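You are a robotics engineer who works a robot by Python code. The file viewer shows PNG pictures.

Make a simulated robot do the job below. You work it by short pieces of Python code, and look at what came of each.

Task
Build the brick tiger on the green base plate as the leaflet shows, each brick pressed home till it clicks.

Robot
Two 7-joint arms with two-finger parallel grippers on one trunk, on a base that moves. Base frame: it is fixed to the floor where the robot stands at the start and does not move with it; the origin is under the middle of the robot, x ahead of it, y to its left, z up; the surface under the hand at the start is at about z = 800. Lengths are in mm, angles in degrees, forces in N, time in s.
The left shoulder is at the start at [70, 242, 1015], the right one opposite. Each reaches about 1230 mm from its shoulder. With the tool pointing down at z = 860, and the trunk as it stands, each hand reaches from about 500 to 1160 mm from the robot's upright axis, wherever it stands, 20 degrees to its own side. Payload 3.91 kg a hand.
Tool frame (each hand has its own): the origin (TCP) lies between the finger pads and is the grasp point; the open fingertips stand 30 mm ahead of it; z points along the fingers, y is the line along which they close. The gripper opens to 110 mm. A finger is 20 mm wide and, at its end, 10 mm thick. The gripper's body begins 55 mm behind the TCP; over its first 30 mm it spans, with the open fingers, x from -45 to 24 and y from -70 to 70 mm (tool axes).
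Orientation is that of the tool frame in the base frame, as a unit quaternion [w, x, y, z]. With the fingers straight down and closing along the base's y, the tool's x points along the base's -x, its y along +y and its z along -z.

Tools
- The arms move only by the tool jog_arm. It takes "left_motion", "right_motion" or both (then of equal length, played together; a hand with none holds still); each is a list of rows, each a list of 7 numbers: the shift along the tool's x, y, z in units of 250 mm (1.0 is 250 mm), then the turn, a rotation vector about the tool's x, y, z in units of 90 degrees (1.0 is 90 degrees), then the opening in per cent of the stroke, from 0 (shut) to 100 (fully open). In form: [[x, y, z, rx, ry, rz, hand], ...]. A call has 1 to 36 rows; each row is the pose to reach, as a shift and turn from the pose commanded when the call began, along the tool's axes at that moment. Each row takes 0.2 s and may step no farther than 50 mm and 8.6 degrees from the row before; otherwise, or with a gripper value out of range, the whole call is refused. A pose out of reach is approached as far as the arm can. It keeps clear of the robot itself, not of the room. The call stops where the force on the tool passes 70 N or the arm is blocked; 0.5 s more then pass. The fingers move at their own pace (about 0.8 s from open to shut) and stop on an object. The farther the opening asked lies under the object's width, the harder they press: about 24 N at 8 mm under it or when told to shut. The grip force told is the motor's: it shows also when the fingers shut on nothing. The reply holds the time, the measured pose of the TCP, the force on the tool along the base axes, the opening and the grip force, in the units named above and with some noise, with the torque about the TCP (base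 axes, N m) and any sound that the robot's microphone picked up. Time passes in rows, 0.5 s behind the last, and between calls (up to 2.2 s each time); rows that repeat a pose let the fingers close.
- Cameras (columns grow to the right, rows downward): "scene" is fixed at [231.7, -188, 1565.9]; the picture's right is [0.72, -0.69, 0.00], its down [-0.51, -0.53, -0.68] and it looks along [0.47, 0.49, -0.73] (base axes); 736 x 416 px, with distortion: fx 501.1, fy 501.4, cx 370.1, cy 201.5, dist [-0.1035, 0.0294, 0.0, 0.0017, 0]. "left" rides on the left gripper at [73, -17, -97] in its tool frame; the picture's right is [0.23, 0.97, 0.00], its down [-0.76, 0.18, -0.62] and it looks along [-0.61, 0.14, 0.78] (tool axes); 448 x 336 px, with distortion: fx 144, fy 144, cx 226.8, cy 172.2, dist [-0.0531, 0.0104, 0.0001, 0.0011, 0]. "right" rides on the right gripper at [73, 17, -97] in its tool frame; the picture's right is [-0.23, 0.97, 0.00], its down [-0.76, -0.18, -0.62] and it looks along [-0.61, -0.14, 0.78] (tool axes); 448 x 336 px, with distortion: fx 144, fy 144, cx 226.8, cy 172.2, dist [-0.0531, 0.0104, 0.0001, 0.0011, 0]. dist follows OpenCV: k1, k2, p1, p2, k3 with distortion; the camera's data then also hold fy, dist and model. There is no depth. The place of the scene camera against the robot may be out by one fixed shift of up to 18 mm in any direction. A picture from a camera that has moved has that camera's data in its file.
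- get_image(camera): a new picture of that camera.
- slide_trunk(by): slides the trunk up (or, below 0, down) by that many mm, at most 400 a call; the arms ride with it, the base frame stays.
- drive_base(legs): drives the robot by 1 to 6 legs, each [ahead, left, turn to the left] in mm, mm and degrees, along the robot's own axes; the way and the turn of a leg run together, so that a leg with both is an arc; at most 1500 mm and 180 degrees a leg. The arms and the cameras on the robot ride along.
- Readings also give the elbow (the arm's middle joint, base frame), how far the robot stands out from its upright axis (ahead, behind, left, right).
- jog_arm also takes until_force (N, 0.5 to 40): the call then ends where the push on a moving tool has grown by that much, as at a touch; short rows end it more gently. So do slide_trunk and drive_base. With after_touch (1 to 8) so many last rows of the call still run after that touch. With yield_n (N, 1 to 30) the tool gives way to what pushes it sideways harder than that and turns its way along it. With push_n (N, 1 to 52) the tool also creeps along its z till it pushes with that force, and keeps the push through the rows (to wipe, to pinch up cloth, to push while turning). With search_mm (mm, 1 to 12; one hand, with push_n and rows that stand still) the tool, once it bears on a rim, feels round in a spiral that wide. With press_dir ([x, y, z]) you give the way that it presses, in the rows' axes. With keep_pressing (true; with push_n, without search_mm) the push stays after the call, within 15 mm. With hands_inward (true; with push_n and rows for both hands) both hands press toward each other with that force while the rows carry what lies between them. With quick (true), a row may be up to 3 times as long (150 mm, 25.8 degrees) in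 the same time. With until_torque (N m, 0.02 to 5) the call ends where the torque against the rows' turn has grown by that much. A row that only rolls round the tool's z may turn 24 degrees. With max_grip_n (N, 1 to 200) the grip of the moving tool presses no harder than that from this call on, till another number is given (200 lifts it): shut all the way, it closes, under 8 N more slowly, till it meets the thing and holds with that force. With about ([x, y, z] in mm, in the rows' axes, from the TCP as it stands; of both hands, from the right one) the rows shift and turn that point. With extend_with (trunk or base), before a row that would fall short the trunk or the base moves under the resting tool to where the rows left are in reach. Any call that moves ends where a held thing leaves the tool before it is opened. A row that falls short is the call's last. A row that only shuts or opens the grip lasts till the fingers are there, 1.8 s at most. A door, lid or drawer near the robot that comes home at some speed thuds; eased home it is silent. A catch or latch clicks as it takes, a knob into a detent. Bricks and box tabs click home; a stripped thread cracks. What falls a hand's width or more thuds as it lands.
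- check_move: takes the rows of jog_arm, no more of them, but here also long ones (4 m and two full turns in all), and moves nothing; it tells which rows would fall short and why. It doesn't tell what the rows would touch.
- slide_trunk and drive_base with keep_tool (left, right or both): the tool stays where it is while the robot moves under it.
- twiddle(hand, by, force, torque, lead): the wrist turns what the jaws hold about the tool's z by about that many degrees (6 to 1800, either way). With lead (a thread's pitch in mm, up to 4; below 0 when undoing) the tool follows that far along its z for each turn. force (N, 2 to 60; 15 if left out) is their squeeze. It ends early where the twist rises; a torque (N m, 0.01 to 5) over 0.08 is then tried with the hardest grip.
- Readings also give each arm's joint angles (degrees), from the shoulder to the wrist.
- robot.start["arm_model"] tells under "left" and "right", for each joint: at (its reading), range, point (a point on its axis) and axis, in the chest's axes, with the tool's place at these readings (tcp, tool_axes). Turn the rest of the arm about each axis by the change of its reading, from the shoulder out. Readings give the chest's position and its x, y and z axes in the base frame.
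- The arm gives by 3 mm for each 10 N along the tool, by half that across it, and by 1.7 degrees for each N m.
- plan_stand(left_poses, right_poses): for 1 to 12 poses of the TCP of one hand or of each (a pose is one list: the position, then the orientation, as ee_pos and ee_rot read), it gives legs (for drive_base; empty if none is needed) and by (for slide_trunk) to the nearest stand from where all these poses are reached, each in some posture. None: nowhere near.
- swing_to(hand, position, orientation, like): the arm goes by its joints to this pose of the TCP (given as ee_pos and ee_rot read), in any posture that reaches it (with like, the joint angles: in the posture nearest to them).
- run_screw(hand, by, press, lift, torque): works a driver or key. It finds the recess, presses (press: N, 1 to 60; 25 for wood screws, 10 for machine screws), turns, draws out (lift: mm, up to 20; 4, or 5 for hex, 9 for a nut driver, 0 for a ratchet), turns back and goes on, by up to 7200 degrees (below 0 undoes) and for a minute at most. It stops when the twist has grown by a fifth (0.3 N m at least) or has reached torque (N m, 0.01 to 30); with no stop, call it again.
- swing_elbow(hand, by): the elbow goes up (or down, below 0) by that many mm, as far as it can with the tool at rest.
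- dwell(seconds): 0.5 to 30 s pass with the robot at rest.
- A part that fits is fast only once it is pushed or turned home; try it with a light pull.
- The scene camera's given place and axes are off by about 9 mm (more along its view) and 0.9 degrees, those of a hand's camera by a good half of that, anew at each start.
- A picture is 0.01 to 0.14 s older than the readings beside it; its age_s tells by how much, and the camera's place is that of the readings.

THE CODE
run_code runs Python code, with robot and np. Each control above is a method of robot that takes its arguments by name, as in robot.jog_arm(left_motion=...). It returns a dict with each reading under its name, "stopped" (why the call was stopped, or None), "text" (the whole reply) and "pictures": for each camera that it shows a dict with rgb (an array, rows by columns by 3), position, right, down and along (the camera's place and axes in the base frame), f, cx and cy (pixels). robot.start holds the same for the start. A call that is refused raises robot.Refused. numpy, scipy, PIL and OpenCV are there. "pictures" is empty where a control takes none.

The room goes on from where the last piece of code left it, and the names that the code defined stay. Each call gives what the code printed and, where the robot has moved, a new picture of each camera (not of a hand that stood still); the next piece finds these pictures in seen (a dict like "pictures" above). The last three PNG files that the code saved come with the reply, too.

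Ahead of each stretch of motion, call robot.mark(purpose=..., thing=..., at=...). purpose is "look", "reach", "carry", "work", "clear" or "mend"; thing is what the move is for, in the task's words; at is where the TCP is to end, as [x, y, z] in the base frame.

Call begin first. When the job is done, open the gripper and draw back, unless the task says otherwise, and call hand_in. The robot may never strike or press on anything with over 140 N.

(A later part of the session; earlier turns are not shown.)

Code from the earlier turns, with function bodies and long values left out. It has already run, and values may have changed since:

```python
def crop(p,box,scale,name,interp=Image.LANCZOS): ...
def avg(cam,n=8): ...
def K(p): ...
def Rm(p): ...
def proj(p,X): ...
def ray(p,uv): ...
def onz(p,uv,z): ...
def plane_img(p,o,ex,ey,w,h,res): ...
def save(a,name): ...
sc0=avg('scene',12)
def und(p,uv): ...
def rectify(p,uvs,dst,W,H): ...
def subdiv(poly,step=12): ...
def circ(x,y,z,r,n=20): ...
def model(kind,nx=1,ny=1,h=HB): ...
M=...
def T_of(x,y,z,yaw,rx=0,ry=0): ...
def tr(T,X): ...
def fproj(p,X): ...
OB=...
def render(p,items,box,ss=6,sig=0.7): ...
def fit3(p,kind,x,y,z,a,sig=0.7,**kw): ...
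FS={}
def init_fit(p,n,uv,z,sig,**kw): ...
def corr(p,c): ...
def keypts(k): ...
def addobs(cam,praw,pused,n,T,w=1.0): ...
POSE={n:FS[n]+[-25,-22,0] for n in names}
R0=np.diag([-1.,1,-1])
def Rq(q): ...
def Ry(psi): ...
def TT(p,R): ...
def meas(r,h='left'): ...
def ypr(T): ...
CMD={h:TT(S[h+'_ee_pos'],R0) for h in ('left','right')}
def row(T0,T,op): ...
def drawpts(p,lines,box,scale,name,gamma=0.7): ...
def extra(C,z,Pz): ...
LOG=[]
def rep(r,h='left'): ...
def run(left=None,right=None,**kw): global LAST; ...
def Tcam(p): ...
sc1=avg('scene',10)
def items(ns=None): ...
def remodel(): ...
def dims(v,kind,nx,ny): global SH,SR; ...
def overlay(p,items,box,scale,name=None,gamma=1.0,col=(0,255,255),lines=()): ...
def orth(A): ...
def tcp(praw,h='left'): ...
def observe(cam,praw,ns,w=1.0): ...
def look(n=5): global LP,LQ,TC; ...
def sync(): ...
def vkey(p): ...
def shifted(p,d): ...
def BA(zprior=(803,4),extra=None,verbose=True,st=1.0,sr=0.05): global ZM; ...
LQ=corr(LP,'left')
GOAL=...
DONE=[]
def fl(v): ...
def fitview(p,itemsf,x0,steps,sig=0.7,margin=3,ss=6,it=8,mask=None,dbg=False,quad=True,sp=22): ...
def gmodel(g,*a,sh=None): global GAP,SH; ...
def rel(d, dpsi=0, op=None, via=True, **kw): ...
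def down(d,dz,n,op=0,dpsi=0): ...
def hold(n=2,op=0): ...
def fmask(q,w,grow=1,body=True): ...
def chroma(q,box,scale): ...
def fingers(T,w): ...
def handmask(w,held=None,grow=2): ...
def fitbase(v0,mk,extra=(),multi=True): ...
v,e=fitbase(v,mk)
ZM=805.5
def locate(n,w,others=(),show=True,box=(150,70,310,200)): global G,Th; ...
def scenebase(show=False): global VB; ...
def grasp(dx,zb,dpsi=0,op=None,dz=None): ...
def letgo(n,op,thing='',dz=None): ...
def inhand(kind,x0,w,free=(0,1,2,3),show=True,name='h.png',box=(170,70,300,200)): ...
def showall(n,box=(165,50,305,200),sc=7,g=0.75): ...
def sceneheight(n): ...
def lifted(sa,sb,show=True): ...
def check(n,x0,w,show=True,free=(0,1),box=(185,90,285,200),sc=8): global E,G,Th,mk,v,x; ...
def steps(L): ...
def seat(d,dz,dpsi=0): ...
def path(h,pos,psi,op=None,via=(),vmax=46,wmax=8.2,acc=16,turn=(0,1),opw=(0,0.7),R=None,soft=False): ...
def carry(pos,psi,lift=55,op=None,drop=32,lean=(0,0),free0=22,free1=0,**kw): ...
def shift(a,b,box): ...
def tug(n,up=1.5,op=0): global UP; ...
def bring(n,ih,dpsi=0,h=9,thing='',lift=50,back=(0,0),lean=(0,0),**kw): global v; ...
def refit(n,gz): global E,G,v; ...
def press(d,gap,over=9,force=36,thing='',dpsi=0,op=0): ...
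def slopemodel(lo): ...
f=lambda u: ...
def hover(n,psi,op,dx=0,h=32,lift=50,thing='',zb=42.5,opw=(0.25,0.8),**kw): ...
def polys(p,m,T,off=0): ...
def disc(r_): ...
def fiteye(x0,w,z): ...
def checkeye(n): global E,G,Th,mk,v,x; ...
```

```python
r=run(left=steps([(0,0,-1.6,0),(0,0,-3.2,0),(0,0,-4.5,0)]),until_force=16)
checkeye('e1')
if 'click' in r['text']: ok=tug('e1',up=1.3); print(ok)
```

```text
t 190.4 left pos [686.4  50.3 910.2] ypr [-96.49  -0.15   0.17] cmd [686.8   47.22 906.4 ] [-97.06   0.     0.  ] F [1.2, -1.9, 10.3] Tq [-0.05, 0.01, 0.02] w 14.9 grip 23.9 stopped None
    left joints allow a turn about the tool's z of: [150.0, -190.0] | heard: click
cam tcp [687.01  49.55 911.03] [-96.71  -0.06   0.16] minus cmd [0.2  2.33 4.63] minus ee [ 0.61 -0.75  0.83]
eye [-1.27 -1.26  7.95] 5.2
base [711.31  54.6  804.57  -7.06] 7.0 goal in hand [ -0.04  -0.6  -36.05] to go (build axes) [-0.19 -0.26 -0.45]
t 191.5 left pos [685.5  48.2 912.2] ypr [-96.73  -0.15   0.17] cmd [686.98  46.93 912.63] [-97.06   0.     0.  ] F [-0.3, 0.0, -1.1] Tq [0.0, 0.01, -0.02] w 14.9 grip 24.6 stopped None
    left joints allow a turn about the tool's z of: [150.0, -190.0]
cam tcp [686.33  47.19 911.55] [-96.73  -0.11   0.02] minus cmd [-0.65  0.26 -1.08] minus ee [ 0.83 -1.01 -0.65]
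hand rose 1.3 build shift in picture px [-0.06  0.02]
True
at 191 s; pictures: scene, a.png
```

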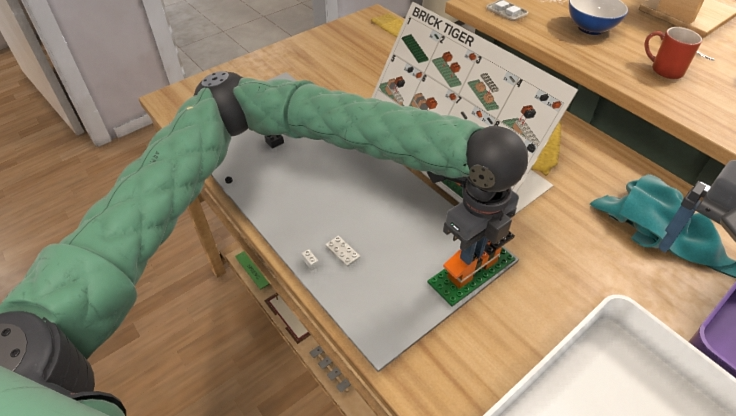

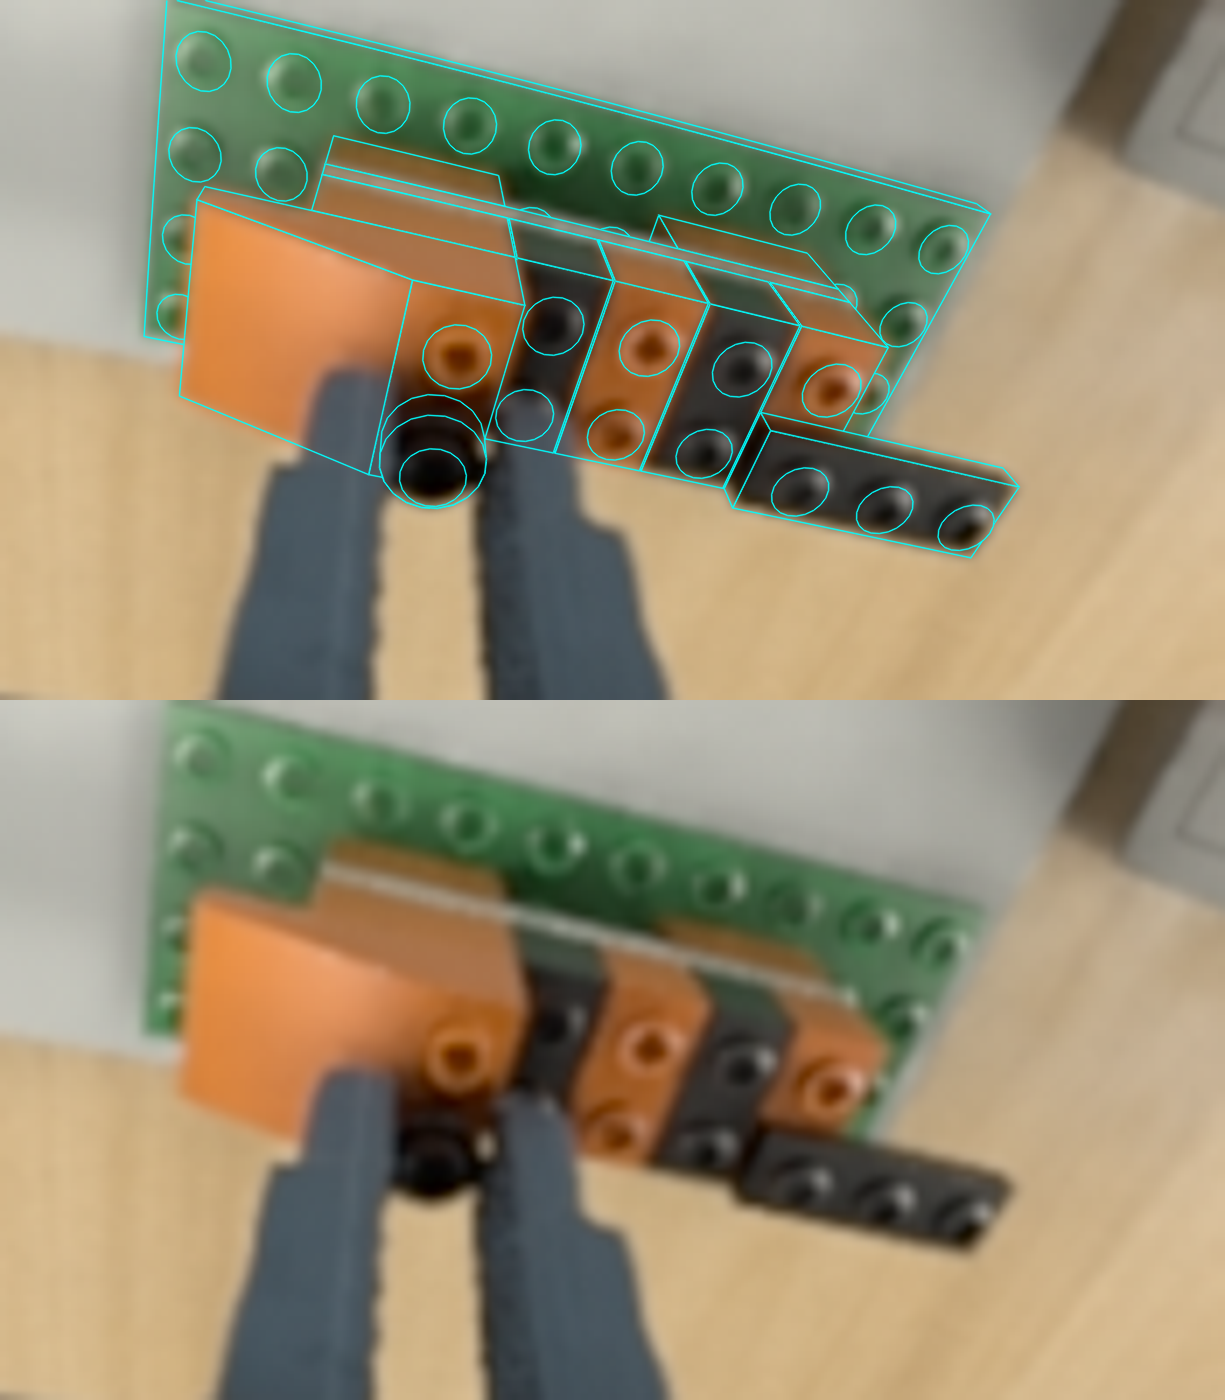

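```python
r=letgo('e1',30,'black round plate (first eye)',dz=-1.8)
OFF=np.array([-0.7,1.3,0.2]); POSE['e2']=np.array([523,556,0])
r=hover('e2',-97,30,dx=2,h=18,thing='black round plate (second eye)',lift=26,zb=36)
look(); Th=TC@TT((0,0,0),R0)
zz=ZM-np.mean([TC[2,3],LAST['left_ee_pos'][2],CMD['left'][2,3]+OFF[2]])
u=fiteye((2,0),30,zz); G=T_of(u[0],u[1],zz,0); print(G[:3,3])
overlay(LQ,[(M['eye'],Th@G)],(190,100,270,180),9,'a.png',0.7,lines=fingers(TC,30))
scenebase(True)
```

```text
t 192.1 left pos [686.9  48.6 909.1] ypr [-96.73  -0.24   0.1 ] cmd [686.98  46.93 910.83] [-97.06   0.     0.  ] F [-0.4, 0.0, 0.8] Tq [0.0, -0.02, 0.02] w 30.0 grip 0.0 stopped None
    left joints allow a turn about the tool's z of: [150.0, -190.0]
t 197.2 left pos [523.  558.5 855.8] ypr [-96.73  -0.32   0.02] cmd [523.94 556.69 857.9 ] [-97.   0.   0.] F [0.0, 0.5, 0.2] Tq [0.0, 0.01, -0.02] w 30.0 grip 0.0 stopped None
    left joints allow a turn about the tool's z of: [100.0, -230.0]
cam tcp [523.52 557.51 857.02] [-96.69  -0.17  -0.02] minus cmd [-0.42  0.82 -0.88] minus ee [ 0.52 -0.99  1.22]
eye [0.17 0.31 7.33] 6.2
[  0.17   0.31 -51.47]
scene base [711.02  52.63  -6.97] 8.2
at 197 s; pictures: scene, left, a.png, s.png
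```

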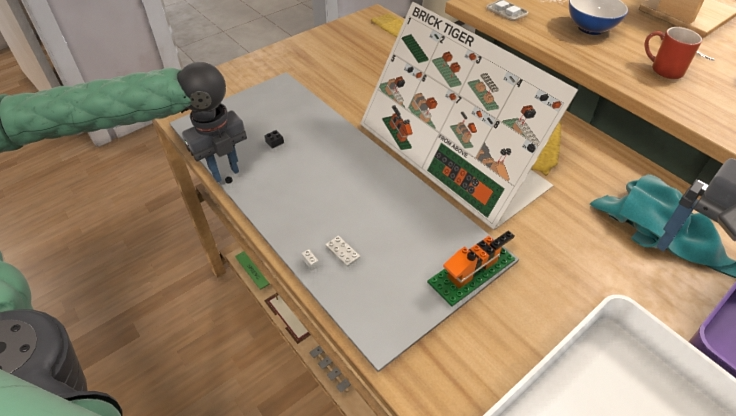

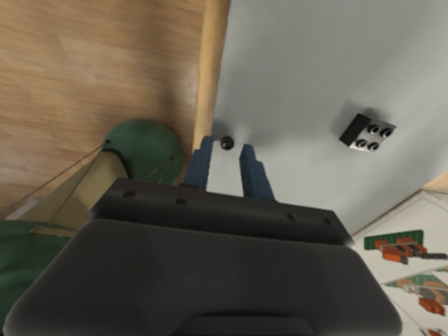

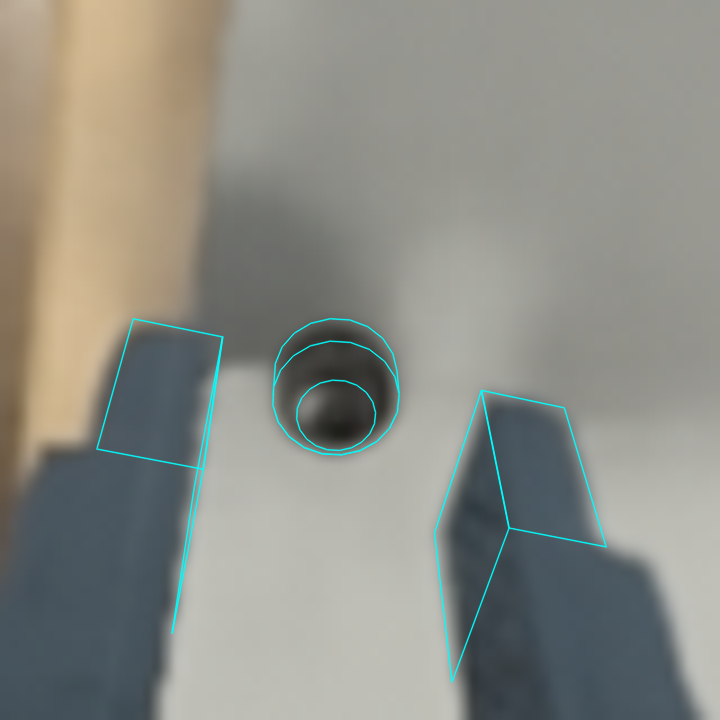

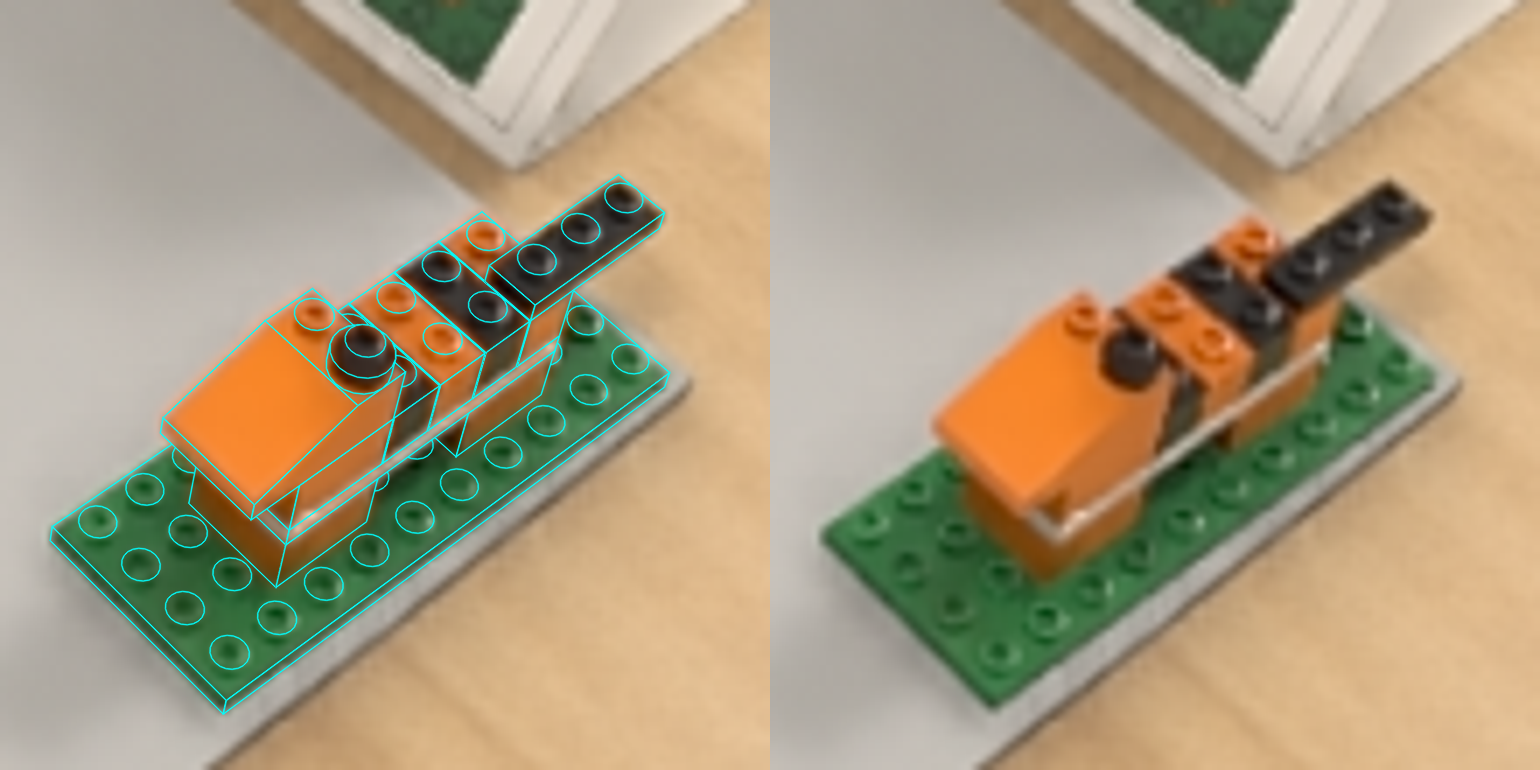

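```python
r=grasp(2.0,36.0)
look(); u=fiteye((2,0),15,-36); Th=TC@TT((0,0,0),R0)
overlay(LQ,[(M['eye'],Th@T_of(u[0],-0.5,-36,0))],(205,125,255,175),14,'b.png',0.55,lines=fingers(TC,15))
x=np.array([u[0]+0.24,-0.6,-36,0,0,0]); OFF=np.array([-0.2,1.4,0.0])
if 14<r['left_gripper_width']<16.5:
    r=bring('e2',x,dpsi=-90,h=8,thing='black round plate (second eye)',lift=60,drop=18,free1=16,back=(0,1.0),lean=(0,6))
    checkeye('e2')
```

```text
t 198.6 left pos [523.  561.4 840.8] ypr [-96.65  -0.33  -0.14] cmd [524.47 558.47 842.43] [-97.   0.   0.] F [0.1, -0.7, 0.2] Tq [-0.04, -0.01, 0.0] w 14.8 grip 23.9 stopped None
    left joints allow a turn about the tool's z of: [100.0, -230.0]
cam tcp [522.59 559.27 842.4 ] [-96.74  -0.26  -0.1 ] minus cmd [-1.88  0.81 -0.03] minus ee [-0.41 -2.13  1.6 ]
eye [ 1.77 -0.73  7.26] 5.6
t 203.9 left pos [689.5  67.9 919.1] ypr [-96.49  -0.01  -0.16] cmd [688.84  64.83 920.  ] [-97.02   0.     0.  ] F [0.6, -0.3, 0.7] Tq [-0.04, 0.0, -0.01] w 14.8 grip 23.9 stopped None
    left joints allow a turn about the tool's z of: [150.0, -190.0]
cam tcp [688.87  66.32 920.99] [-96.7   -0.17  -0.09] minus cmd [0.03 1.49 0.99] minus ee [-0.63 -1.58  1.89]
eye [ 2.38 -2.02  8.03] 7.5
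base [709.94  53.04 804.23  -7.17] 6.5 goal in hand [  2.4   -1.39 -46.37] to go (build axes) [ -0.8   -0.42 -10.37]
at 204 s; pictures: scene, left, b.png, a.png
```

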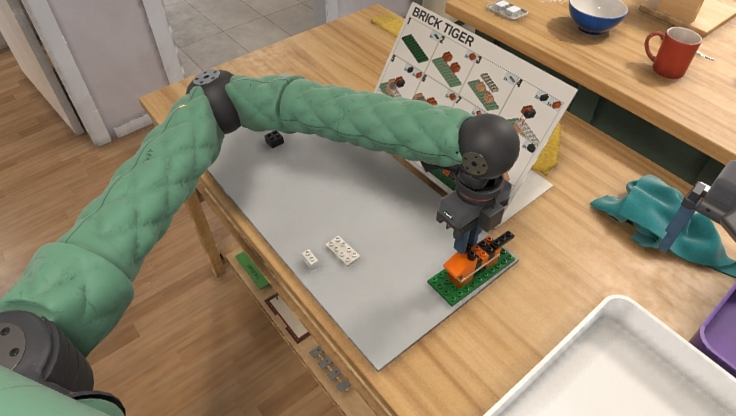

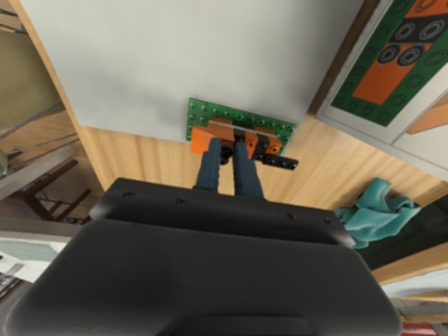

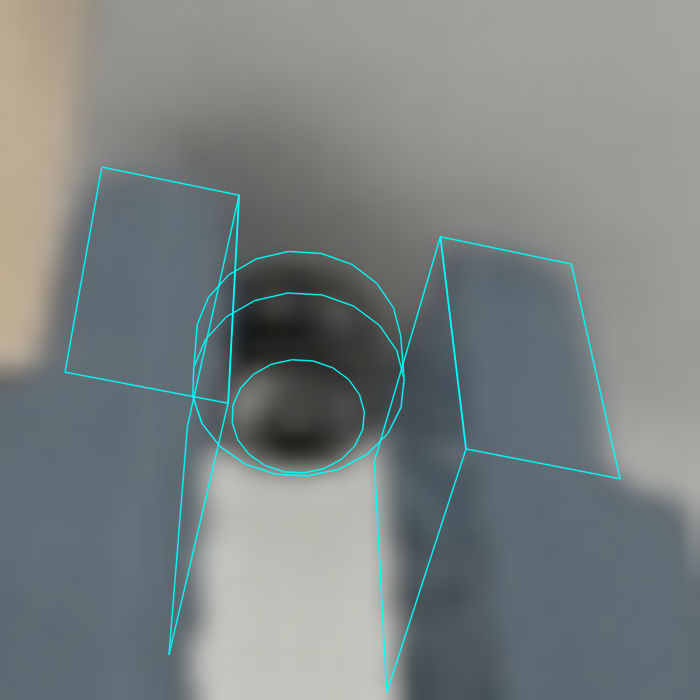

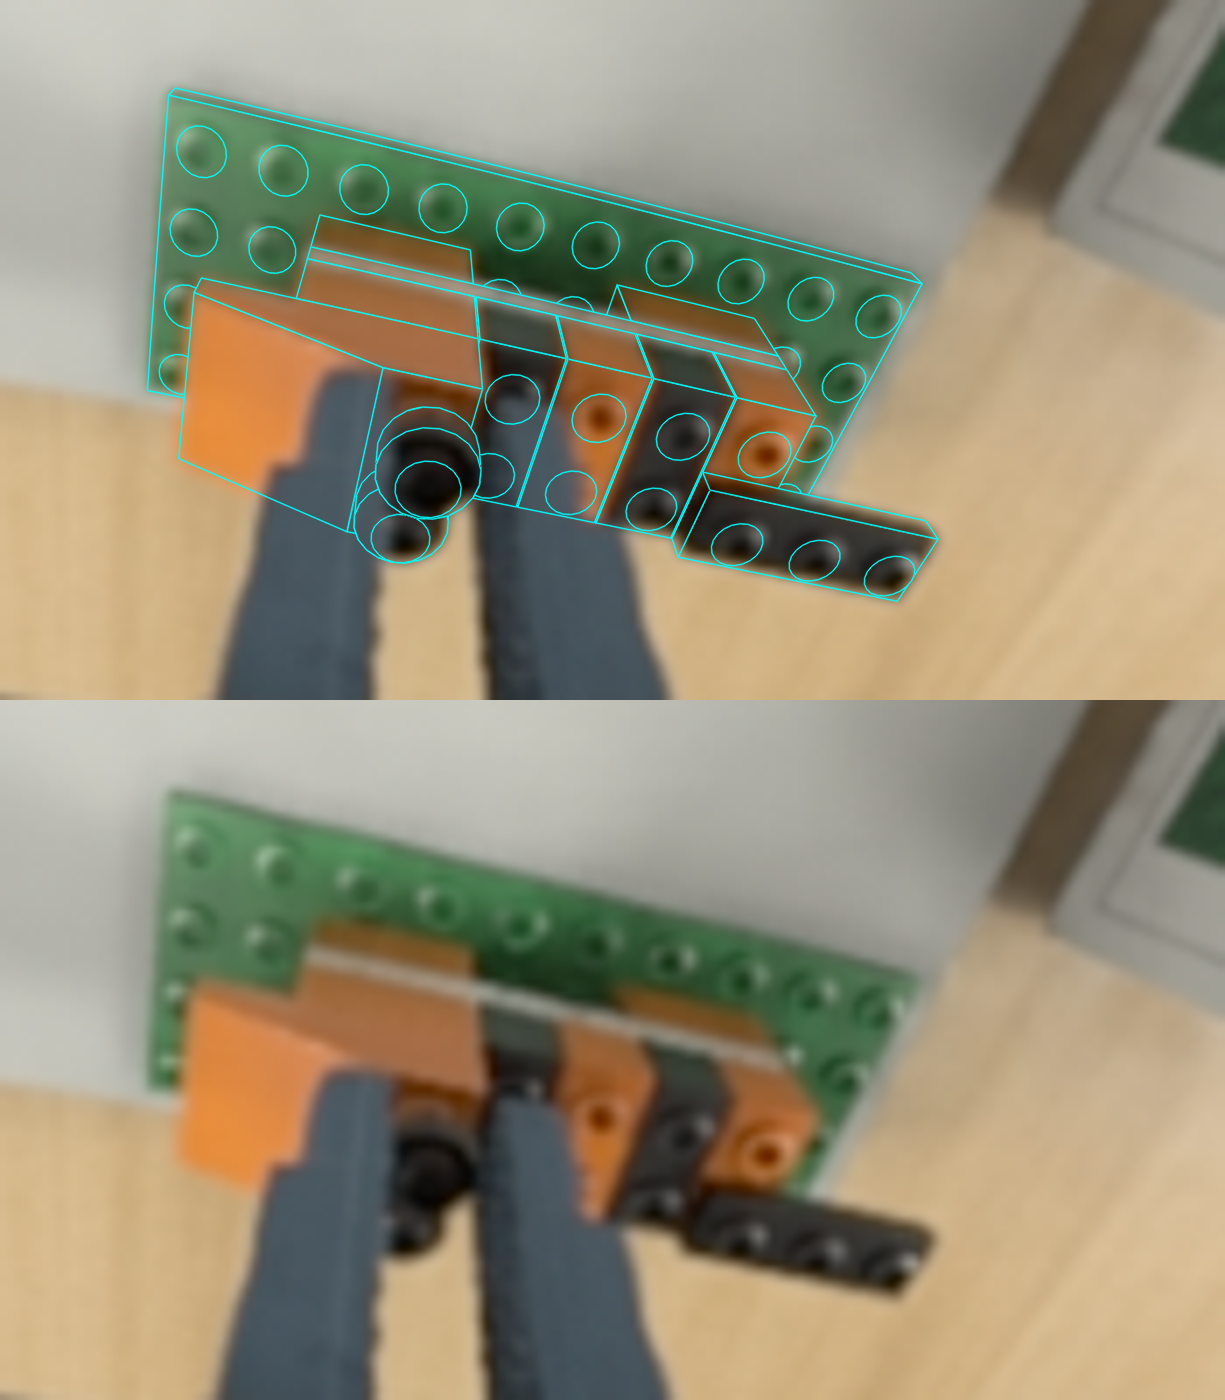

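```python
r=seat((-0.65,0.2),-4.9)
checkeye('e2')
```

```text
t 205.0 left pos [687.9  67.9 914.7] ypr [-96.65  -0.17  -0.15] cmd [688.22  65.11 915.1 ] [-97.02   0.     0.  ] F [0.0, -0.4, 1.6] Tq [0.01, -0.03, -0.01] w 14.8 grip 23.9 stopped None
    left joints allow a turn about the tool's z of: [150.0, -190.0]
cam tcp [688.85  66.79 915.86] [-96.74  -0.07  -0.09] minus cmd [0.63 1.68 0.76] minus ee [ 0.95 -1.11  1.16]
eye [ 1.49 -1.57  8.32] 8.0
base [710.45  52.66 804.02  -7.14] 6.5 goal in hand [  3.29  -0.77 -41.45] to go (build axes) [-0.17 -1.28 -5.45]
at 205 s; pictures: scene, left, a.png
```

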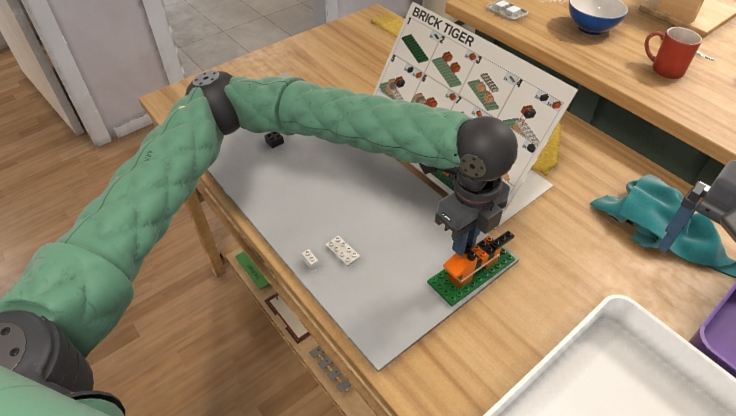

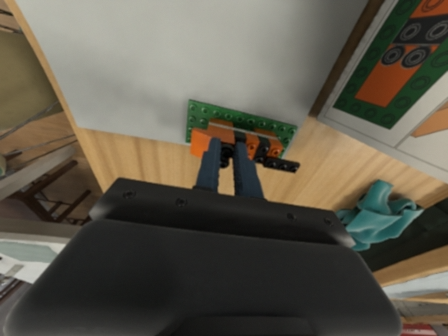

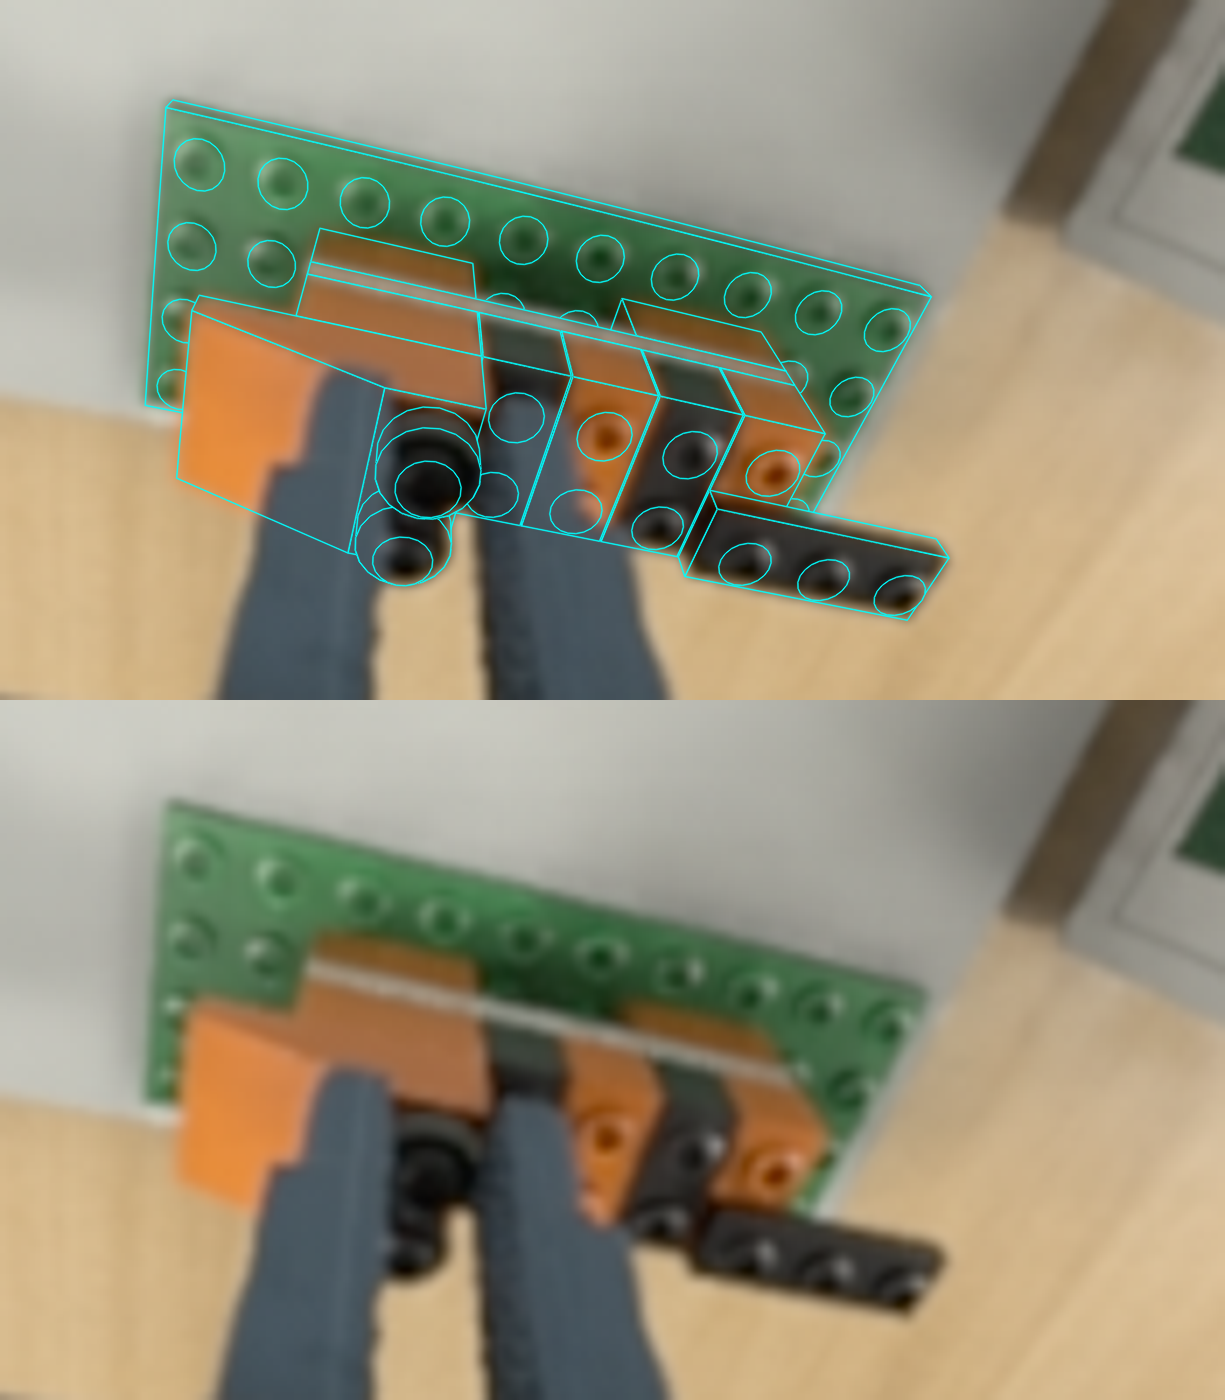

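```python
r=run(left=steps([(-0.05,-0.4,0.4,0),(-0.1,-1.0,0.3,0),(-0.1,-1.05,-0.5,0),(-0.1,-1.05,-1.7,0),(-0.1,-1.05,-3.0,0)]))
checkeye('e2')
```

```text
t 206.5 left pos [687.4  65.3 912.4] ypr [-96.65  -0.16   0.01] cmd [687.99  64.08 912.1 ] [-97.02   0.     0.  ] F [-0.7, 1.3, 3.5] Tq [0.0, 0.05, 0.0] w 14.8 grip 24.0 stopped None
    left joints allow a turn about the tool's z of: [150.0, -190.0]
cam tcp [688.36  64.93 913.98] [-96.75  -0.16  -0.06] minus cmd [0.38 0.85 1.88] minus ee [ 0.96 -0.37  1.58]
eye [ 2.15 -1.68  8.36] 6.2
base [709.93  51.   804.99  -6.81] 6.5 goal in hand [  3.17  -0.9  -38.6 ] to go (build axes) [-0.3  -1.17 -2.6 ]
at 206 s; pictures: scene, a.png
```

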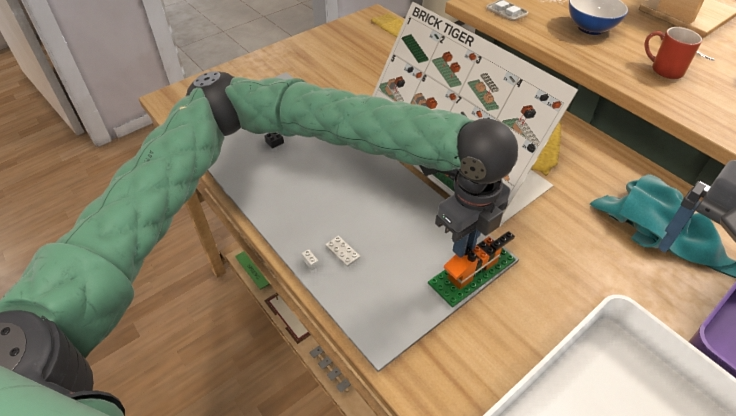

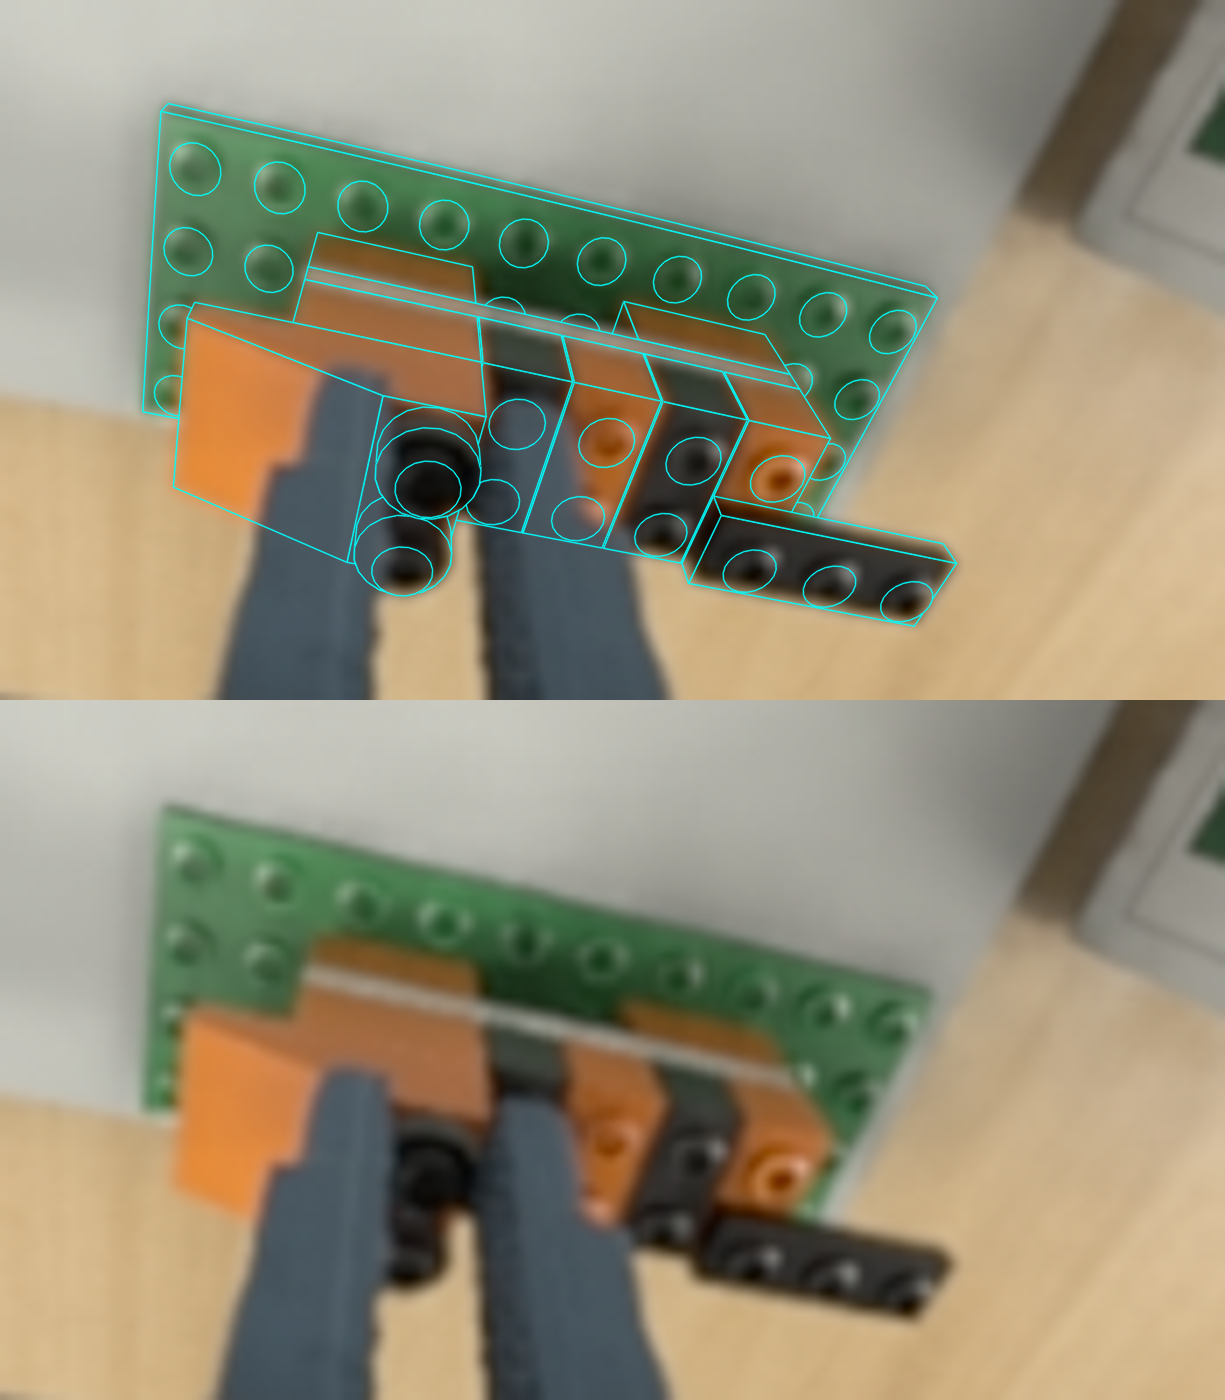

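```python
robot.mark(purpose='work',thing='black round plate (second eye)',at=fl(TC[:3,3]-[0,0,2.6]))
r=run(left=steps([(0,0.1,-1.4,0),(0,0.1,-2.8,0),(0,0.1,-4.2,0),(0,0.1,-5.6,0)]),until_force=16)
checkeye('e2')
if 'click' in r['text']: ok=tug('e2',up=1.3); print(ok)
```

```text
t 207.5 left pos [687.2  66.2 911.6] ypr [-96.65  -0.25  -0.07] cmd [688.    64.18 906.5 ] [-97.02   0.     0.  ] F [-0.5, 1.9, 15.7] Tq [-0.02, 0.04, 0.0] w 14.8 grip 23.9 stopped None
    left joints allow a turn about the tool's z of: [150.0, -190.0] | heard: click
cam tcp [687.94  65.69 913.24] [-96.78  -0.16   0.12] minus cmd [-0.06  1.5   6.74] minus ee [ 0.74 -0.51  1.64]
eye [ 2.27 -1.72  8.07] 6.7
base [709.7   51.69 805.16  -6.91] 6.5 goal in hand [  3.17  -0.8  -37.69] to go (build axes) [-0.19 -1.16 -1.69]
t 208.5 left pos [688.6  67.  913.4] ypr [-96.65  -0.17  -0.15] cmd [687.93  64.47 914.79] [-97.02   0.     0.  ] F [0.2, 0.4, -1.2] Tq [-0.02, 0.01, 0.03] w 14.8 grip 24.1 stopped None
    left joints allow a turn about the tool's z of: [150.0, -190.0]
cam tcp [688.96  65.59 914.47] [-96.61  -0.08  -0.12] minus cmd [ 1.03  1.12 -0.32] minus ee [ 0.36 -1.41  1.07]
hand rose 1.5 build shift in picture px [0.11 0.17]
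True
at 208 s; pictures: scene, a.png
```

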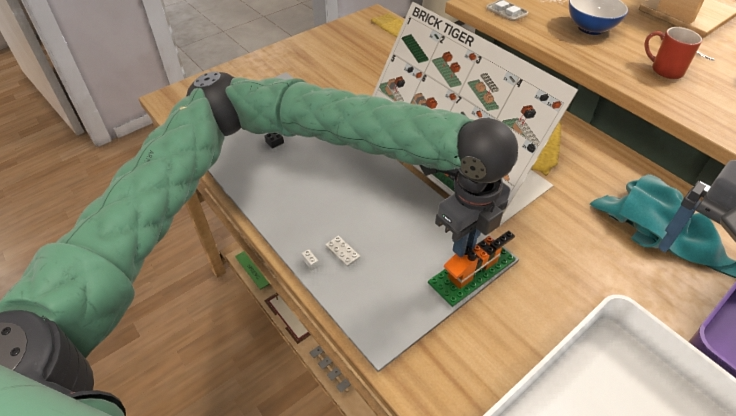

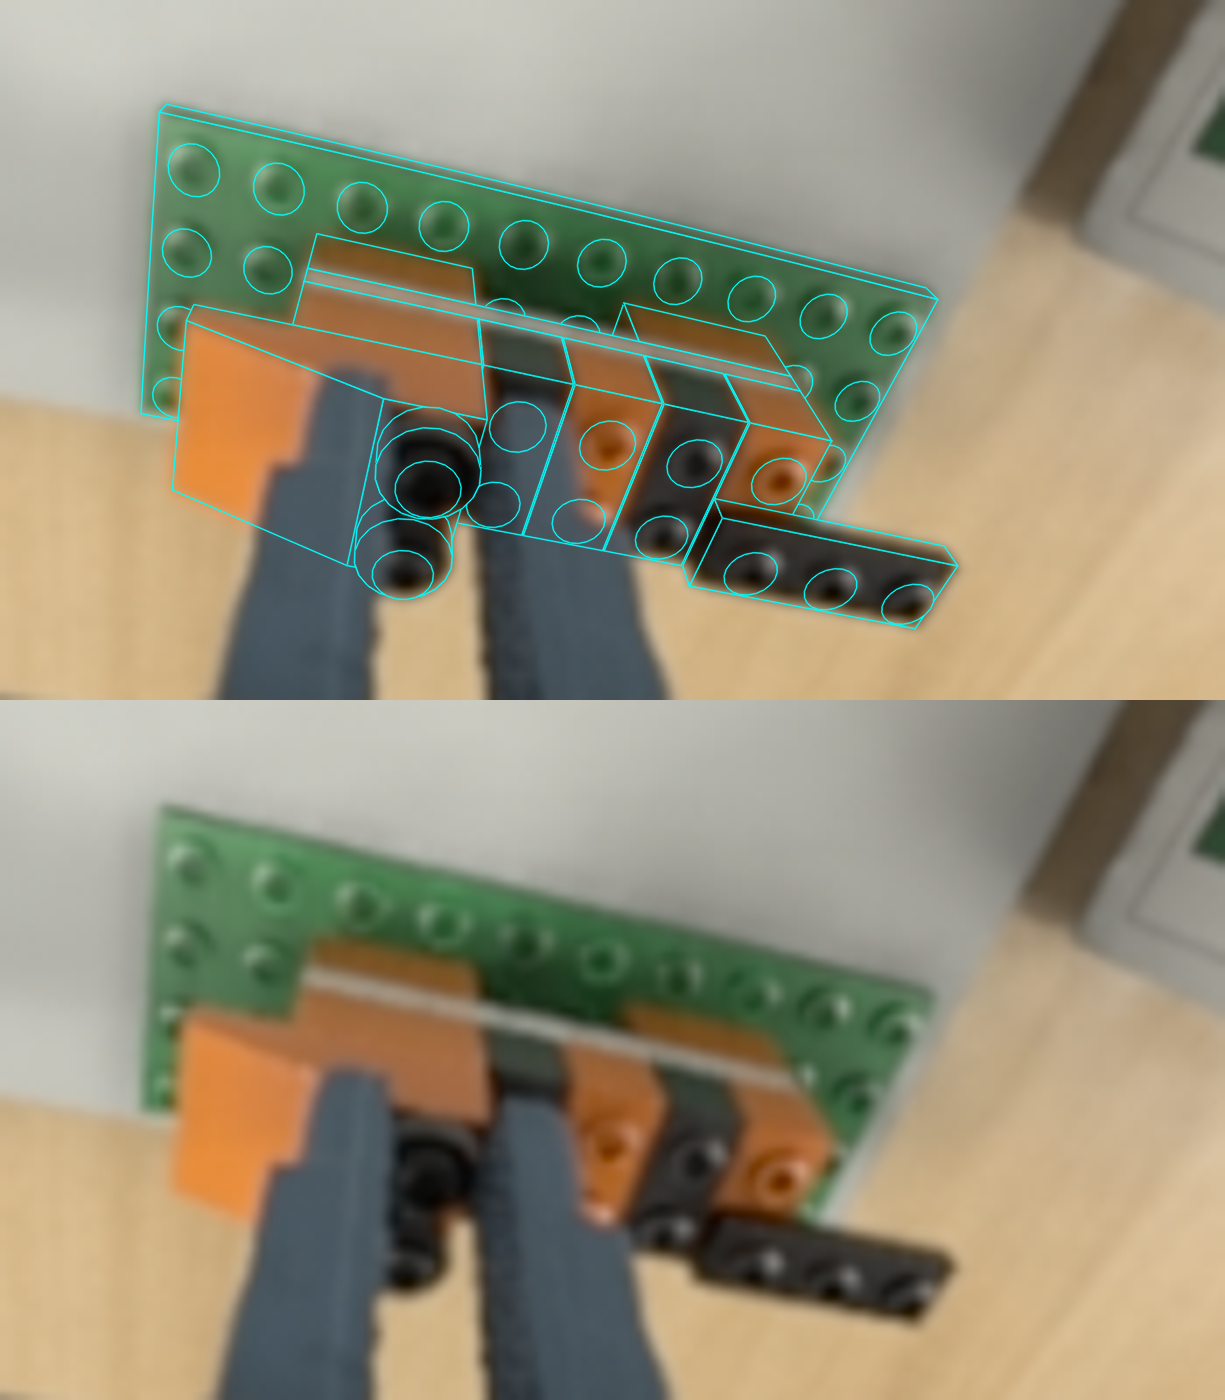

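```python
r=letgo('e2',44,'black round plate (second eye)',dz=-2.0)
look(10); Th=TC@TT((0,0,0),R0); mk=handmask(44); v,e=fitbase(v,mk,DONE); print(v,e)
for n in ('e1','e2','tail'):
    g=np.array(GOAL[n],float)
    f=lambda u:[(M['base'],T_of(*v))]+[(M[OB[k][0]],T_of(*v)@T_of(*(g+[0,0,u[0],0] if k==n else GOAL[k]))) for k in DONE]
    print(n,fitview(LQ,f,[0],[.4],0.8,mask=mk,it=10,ss=4))
its=[(M['base'],T_of(*v))]+[(M[OB[k][0]],T_of(*v)@T_of(*GOAL[k])) for k in DONE]; box=(175,90,315,180)
save(np.vstack([overlay(LQ,its,box,8,None,.7),overlay(LQ,[],box,8,None,.7)]),'a.png')
```

```text
t 209.3 left pos [687.5  67.2 911.9] ypr [-96.65  -0.17  -0.15] cmd [687.93  64.47 912.79] [-97.02   0.     0.  ] F [0.6, 0.0, 0.0] Tq [0.0, -0.01, -0.04] w 43.8 grip 0.1 stopped None
    left joints allow a turn about the tool's z of: [150.0, -190.0]
cam tcp [688.07  64.95 912.23] [-96.79   0.03  -0.11] minus cmd [ 0.15  0.49 -0.57] minus ee [ 0.57 -2.25  0.33]
[709.8   50.96 804.53  -6.95] 7.032217097522889
e1 (array([-0.79]), np.float64(7.006406658679484))
e2 (array([-0.91]), np.float64(7.0450999004530885))
tail (array([-0.06]), np.float64(7.045459279477071))
at 209 s; pictures: scene, left, a.png
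```

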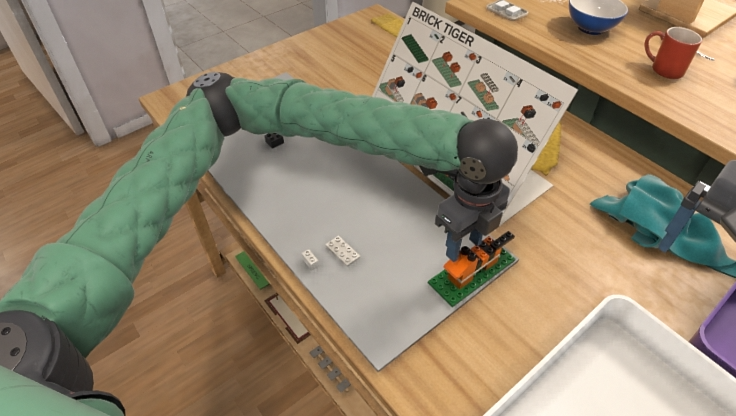

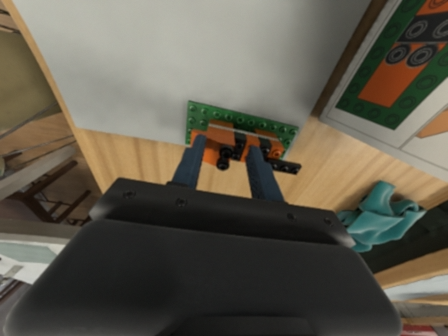

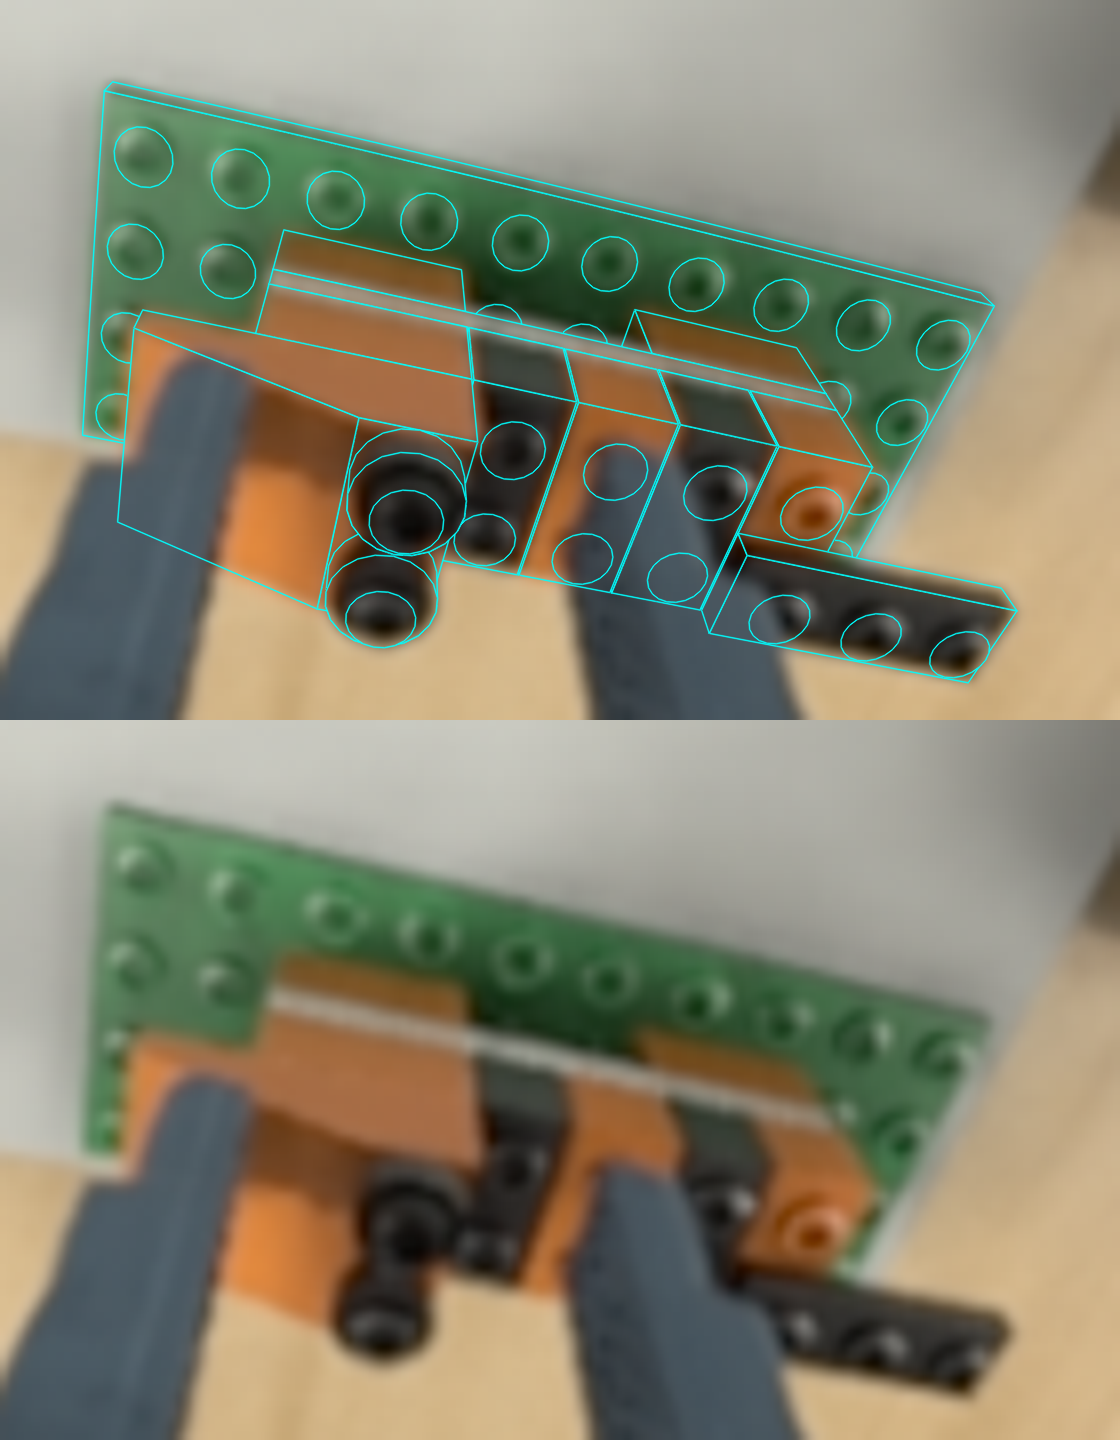

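```python
p0=CMD['left'][:3,3].copy(); end=[650,300,1060]
robot.mark(purpose='clear',thing='brick tiger',at=end)
r=run(left=path('left',end,-97,110,via=[p0+[0,0,45],p0+[0,0,110]],soft=True,opw=(0.2,0.8)))
scenebase(True)
for n in DONE: sceneheight(n)
sf=avg('scene',10)
for n in ('K','w4','w2'): print(n,fit3(sf,OB[n][0],*FS[n][:2],803,FS[n][2],0.55)[0]-fit3(sc0,OB[n][0],*FS[n][:2],803,FS[n][2],0.55)[0])
a=sc1['rgb'][10:200,380:560].mean(-1).astype(np.float32)
save(np.abs(sf['rgb']-sc1['rgb'])*3,'d.png')
print([(l['time_s'],l['heard']) for l in LOG if l.get('heard')])
print('largest force read',max(np.linalg.norm(l['left_force']) for l in LOG))
```

```text
t 213.3 left pos [ 652.3  302.  1059.7] ypr [-96.65  -0.09  -0.24] cmd [ 650.  300. 1060.] [-97.   0.   0.] F [0.7, 1.0, 0.0] Tq [0.02, 0.0, 0.0] w 109.0 grip 0.1 stopped None
    left joints allow a turn about the tool's z of: [130.0, -210.0]
scene base [710.33  51.56  -6.74] 8.3
scene height of Oc [710.35  51.56  -6.72  -0.69] 8.3
scene height of Ob [710.33  51.54  -6.73  -0.55] 8.4
scene height of w6 [710.34  51.51  -6.74   0.59] 8.4
scene height of o2 [710.35  51.55  -6.72  -0.18] 8.3
scene height of k1 [710.36  51.58  -6.75  -0.23] 8.3
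scene height of o1 [710.31  51.53  -6.75   0.35] 8.4
scene height of k2 [710.33  51.56  -6.73   0.32] 8.4
scene height of Oa [710.33  51.52  -6.75   1.11] 8.3
scene height of slope [710.34  51.55  -6.74  -0.18] 8.3
scene height of tail [710.38  51.58  -6.71  -1.08] 8.1
scene height of e1 [710.33  51.52  -6.73   0.41] 8.4
scene height of e2 [710.35  51.56  -6.74  -0.32] 8.3
K [0.17 0.05 0.65]
w4 [ 0.02 -0.14 -0.01]
w2 [ 0.06 -0.23  0.09]
[(34.9, 'click'), (47.7, 'click'), (59.9, 'click'), (73.0, 'click'), (92.3, 'click'), (107.8, 'click'), (124.6, 'click'), (142.0, 'click'), (158.9, 'click'), (174.0, 'click'), (190.4, 'click'), (207.5, 'click')]
largest force read 41.363147849263115
at 213 s; pictures: scene, left, s.png, d.png
```

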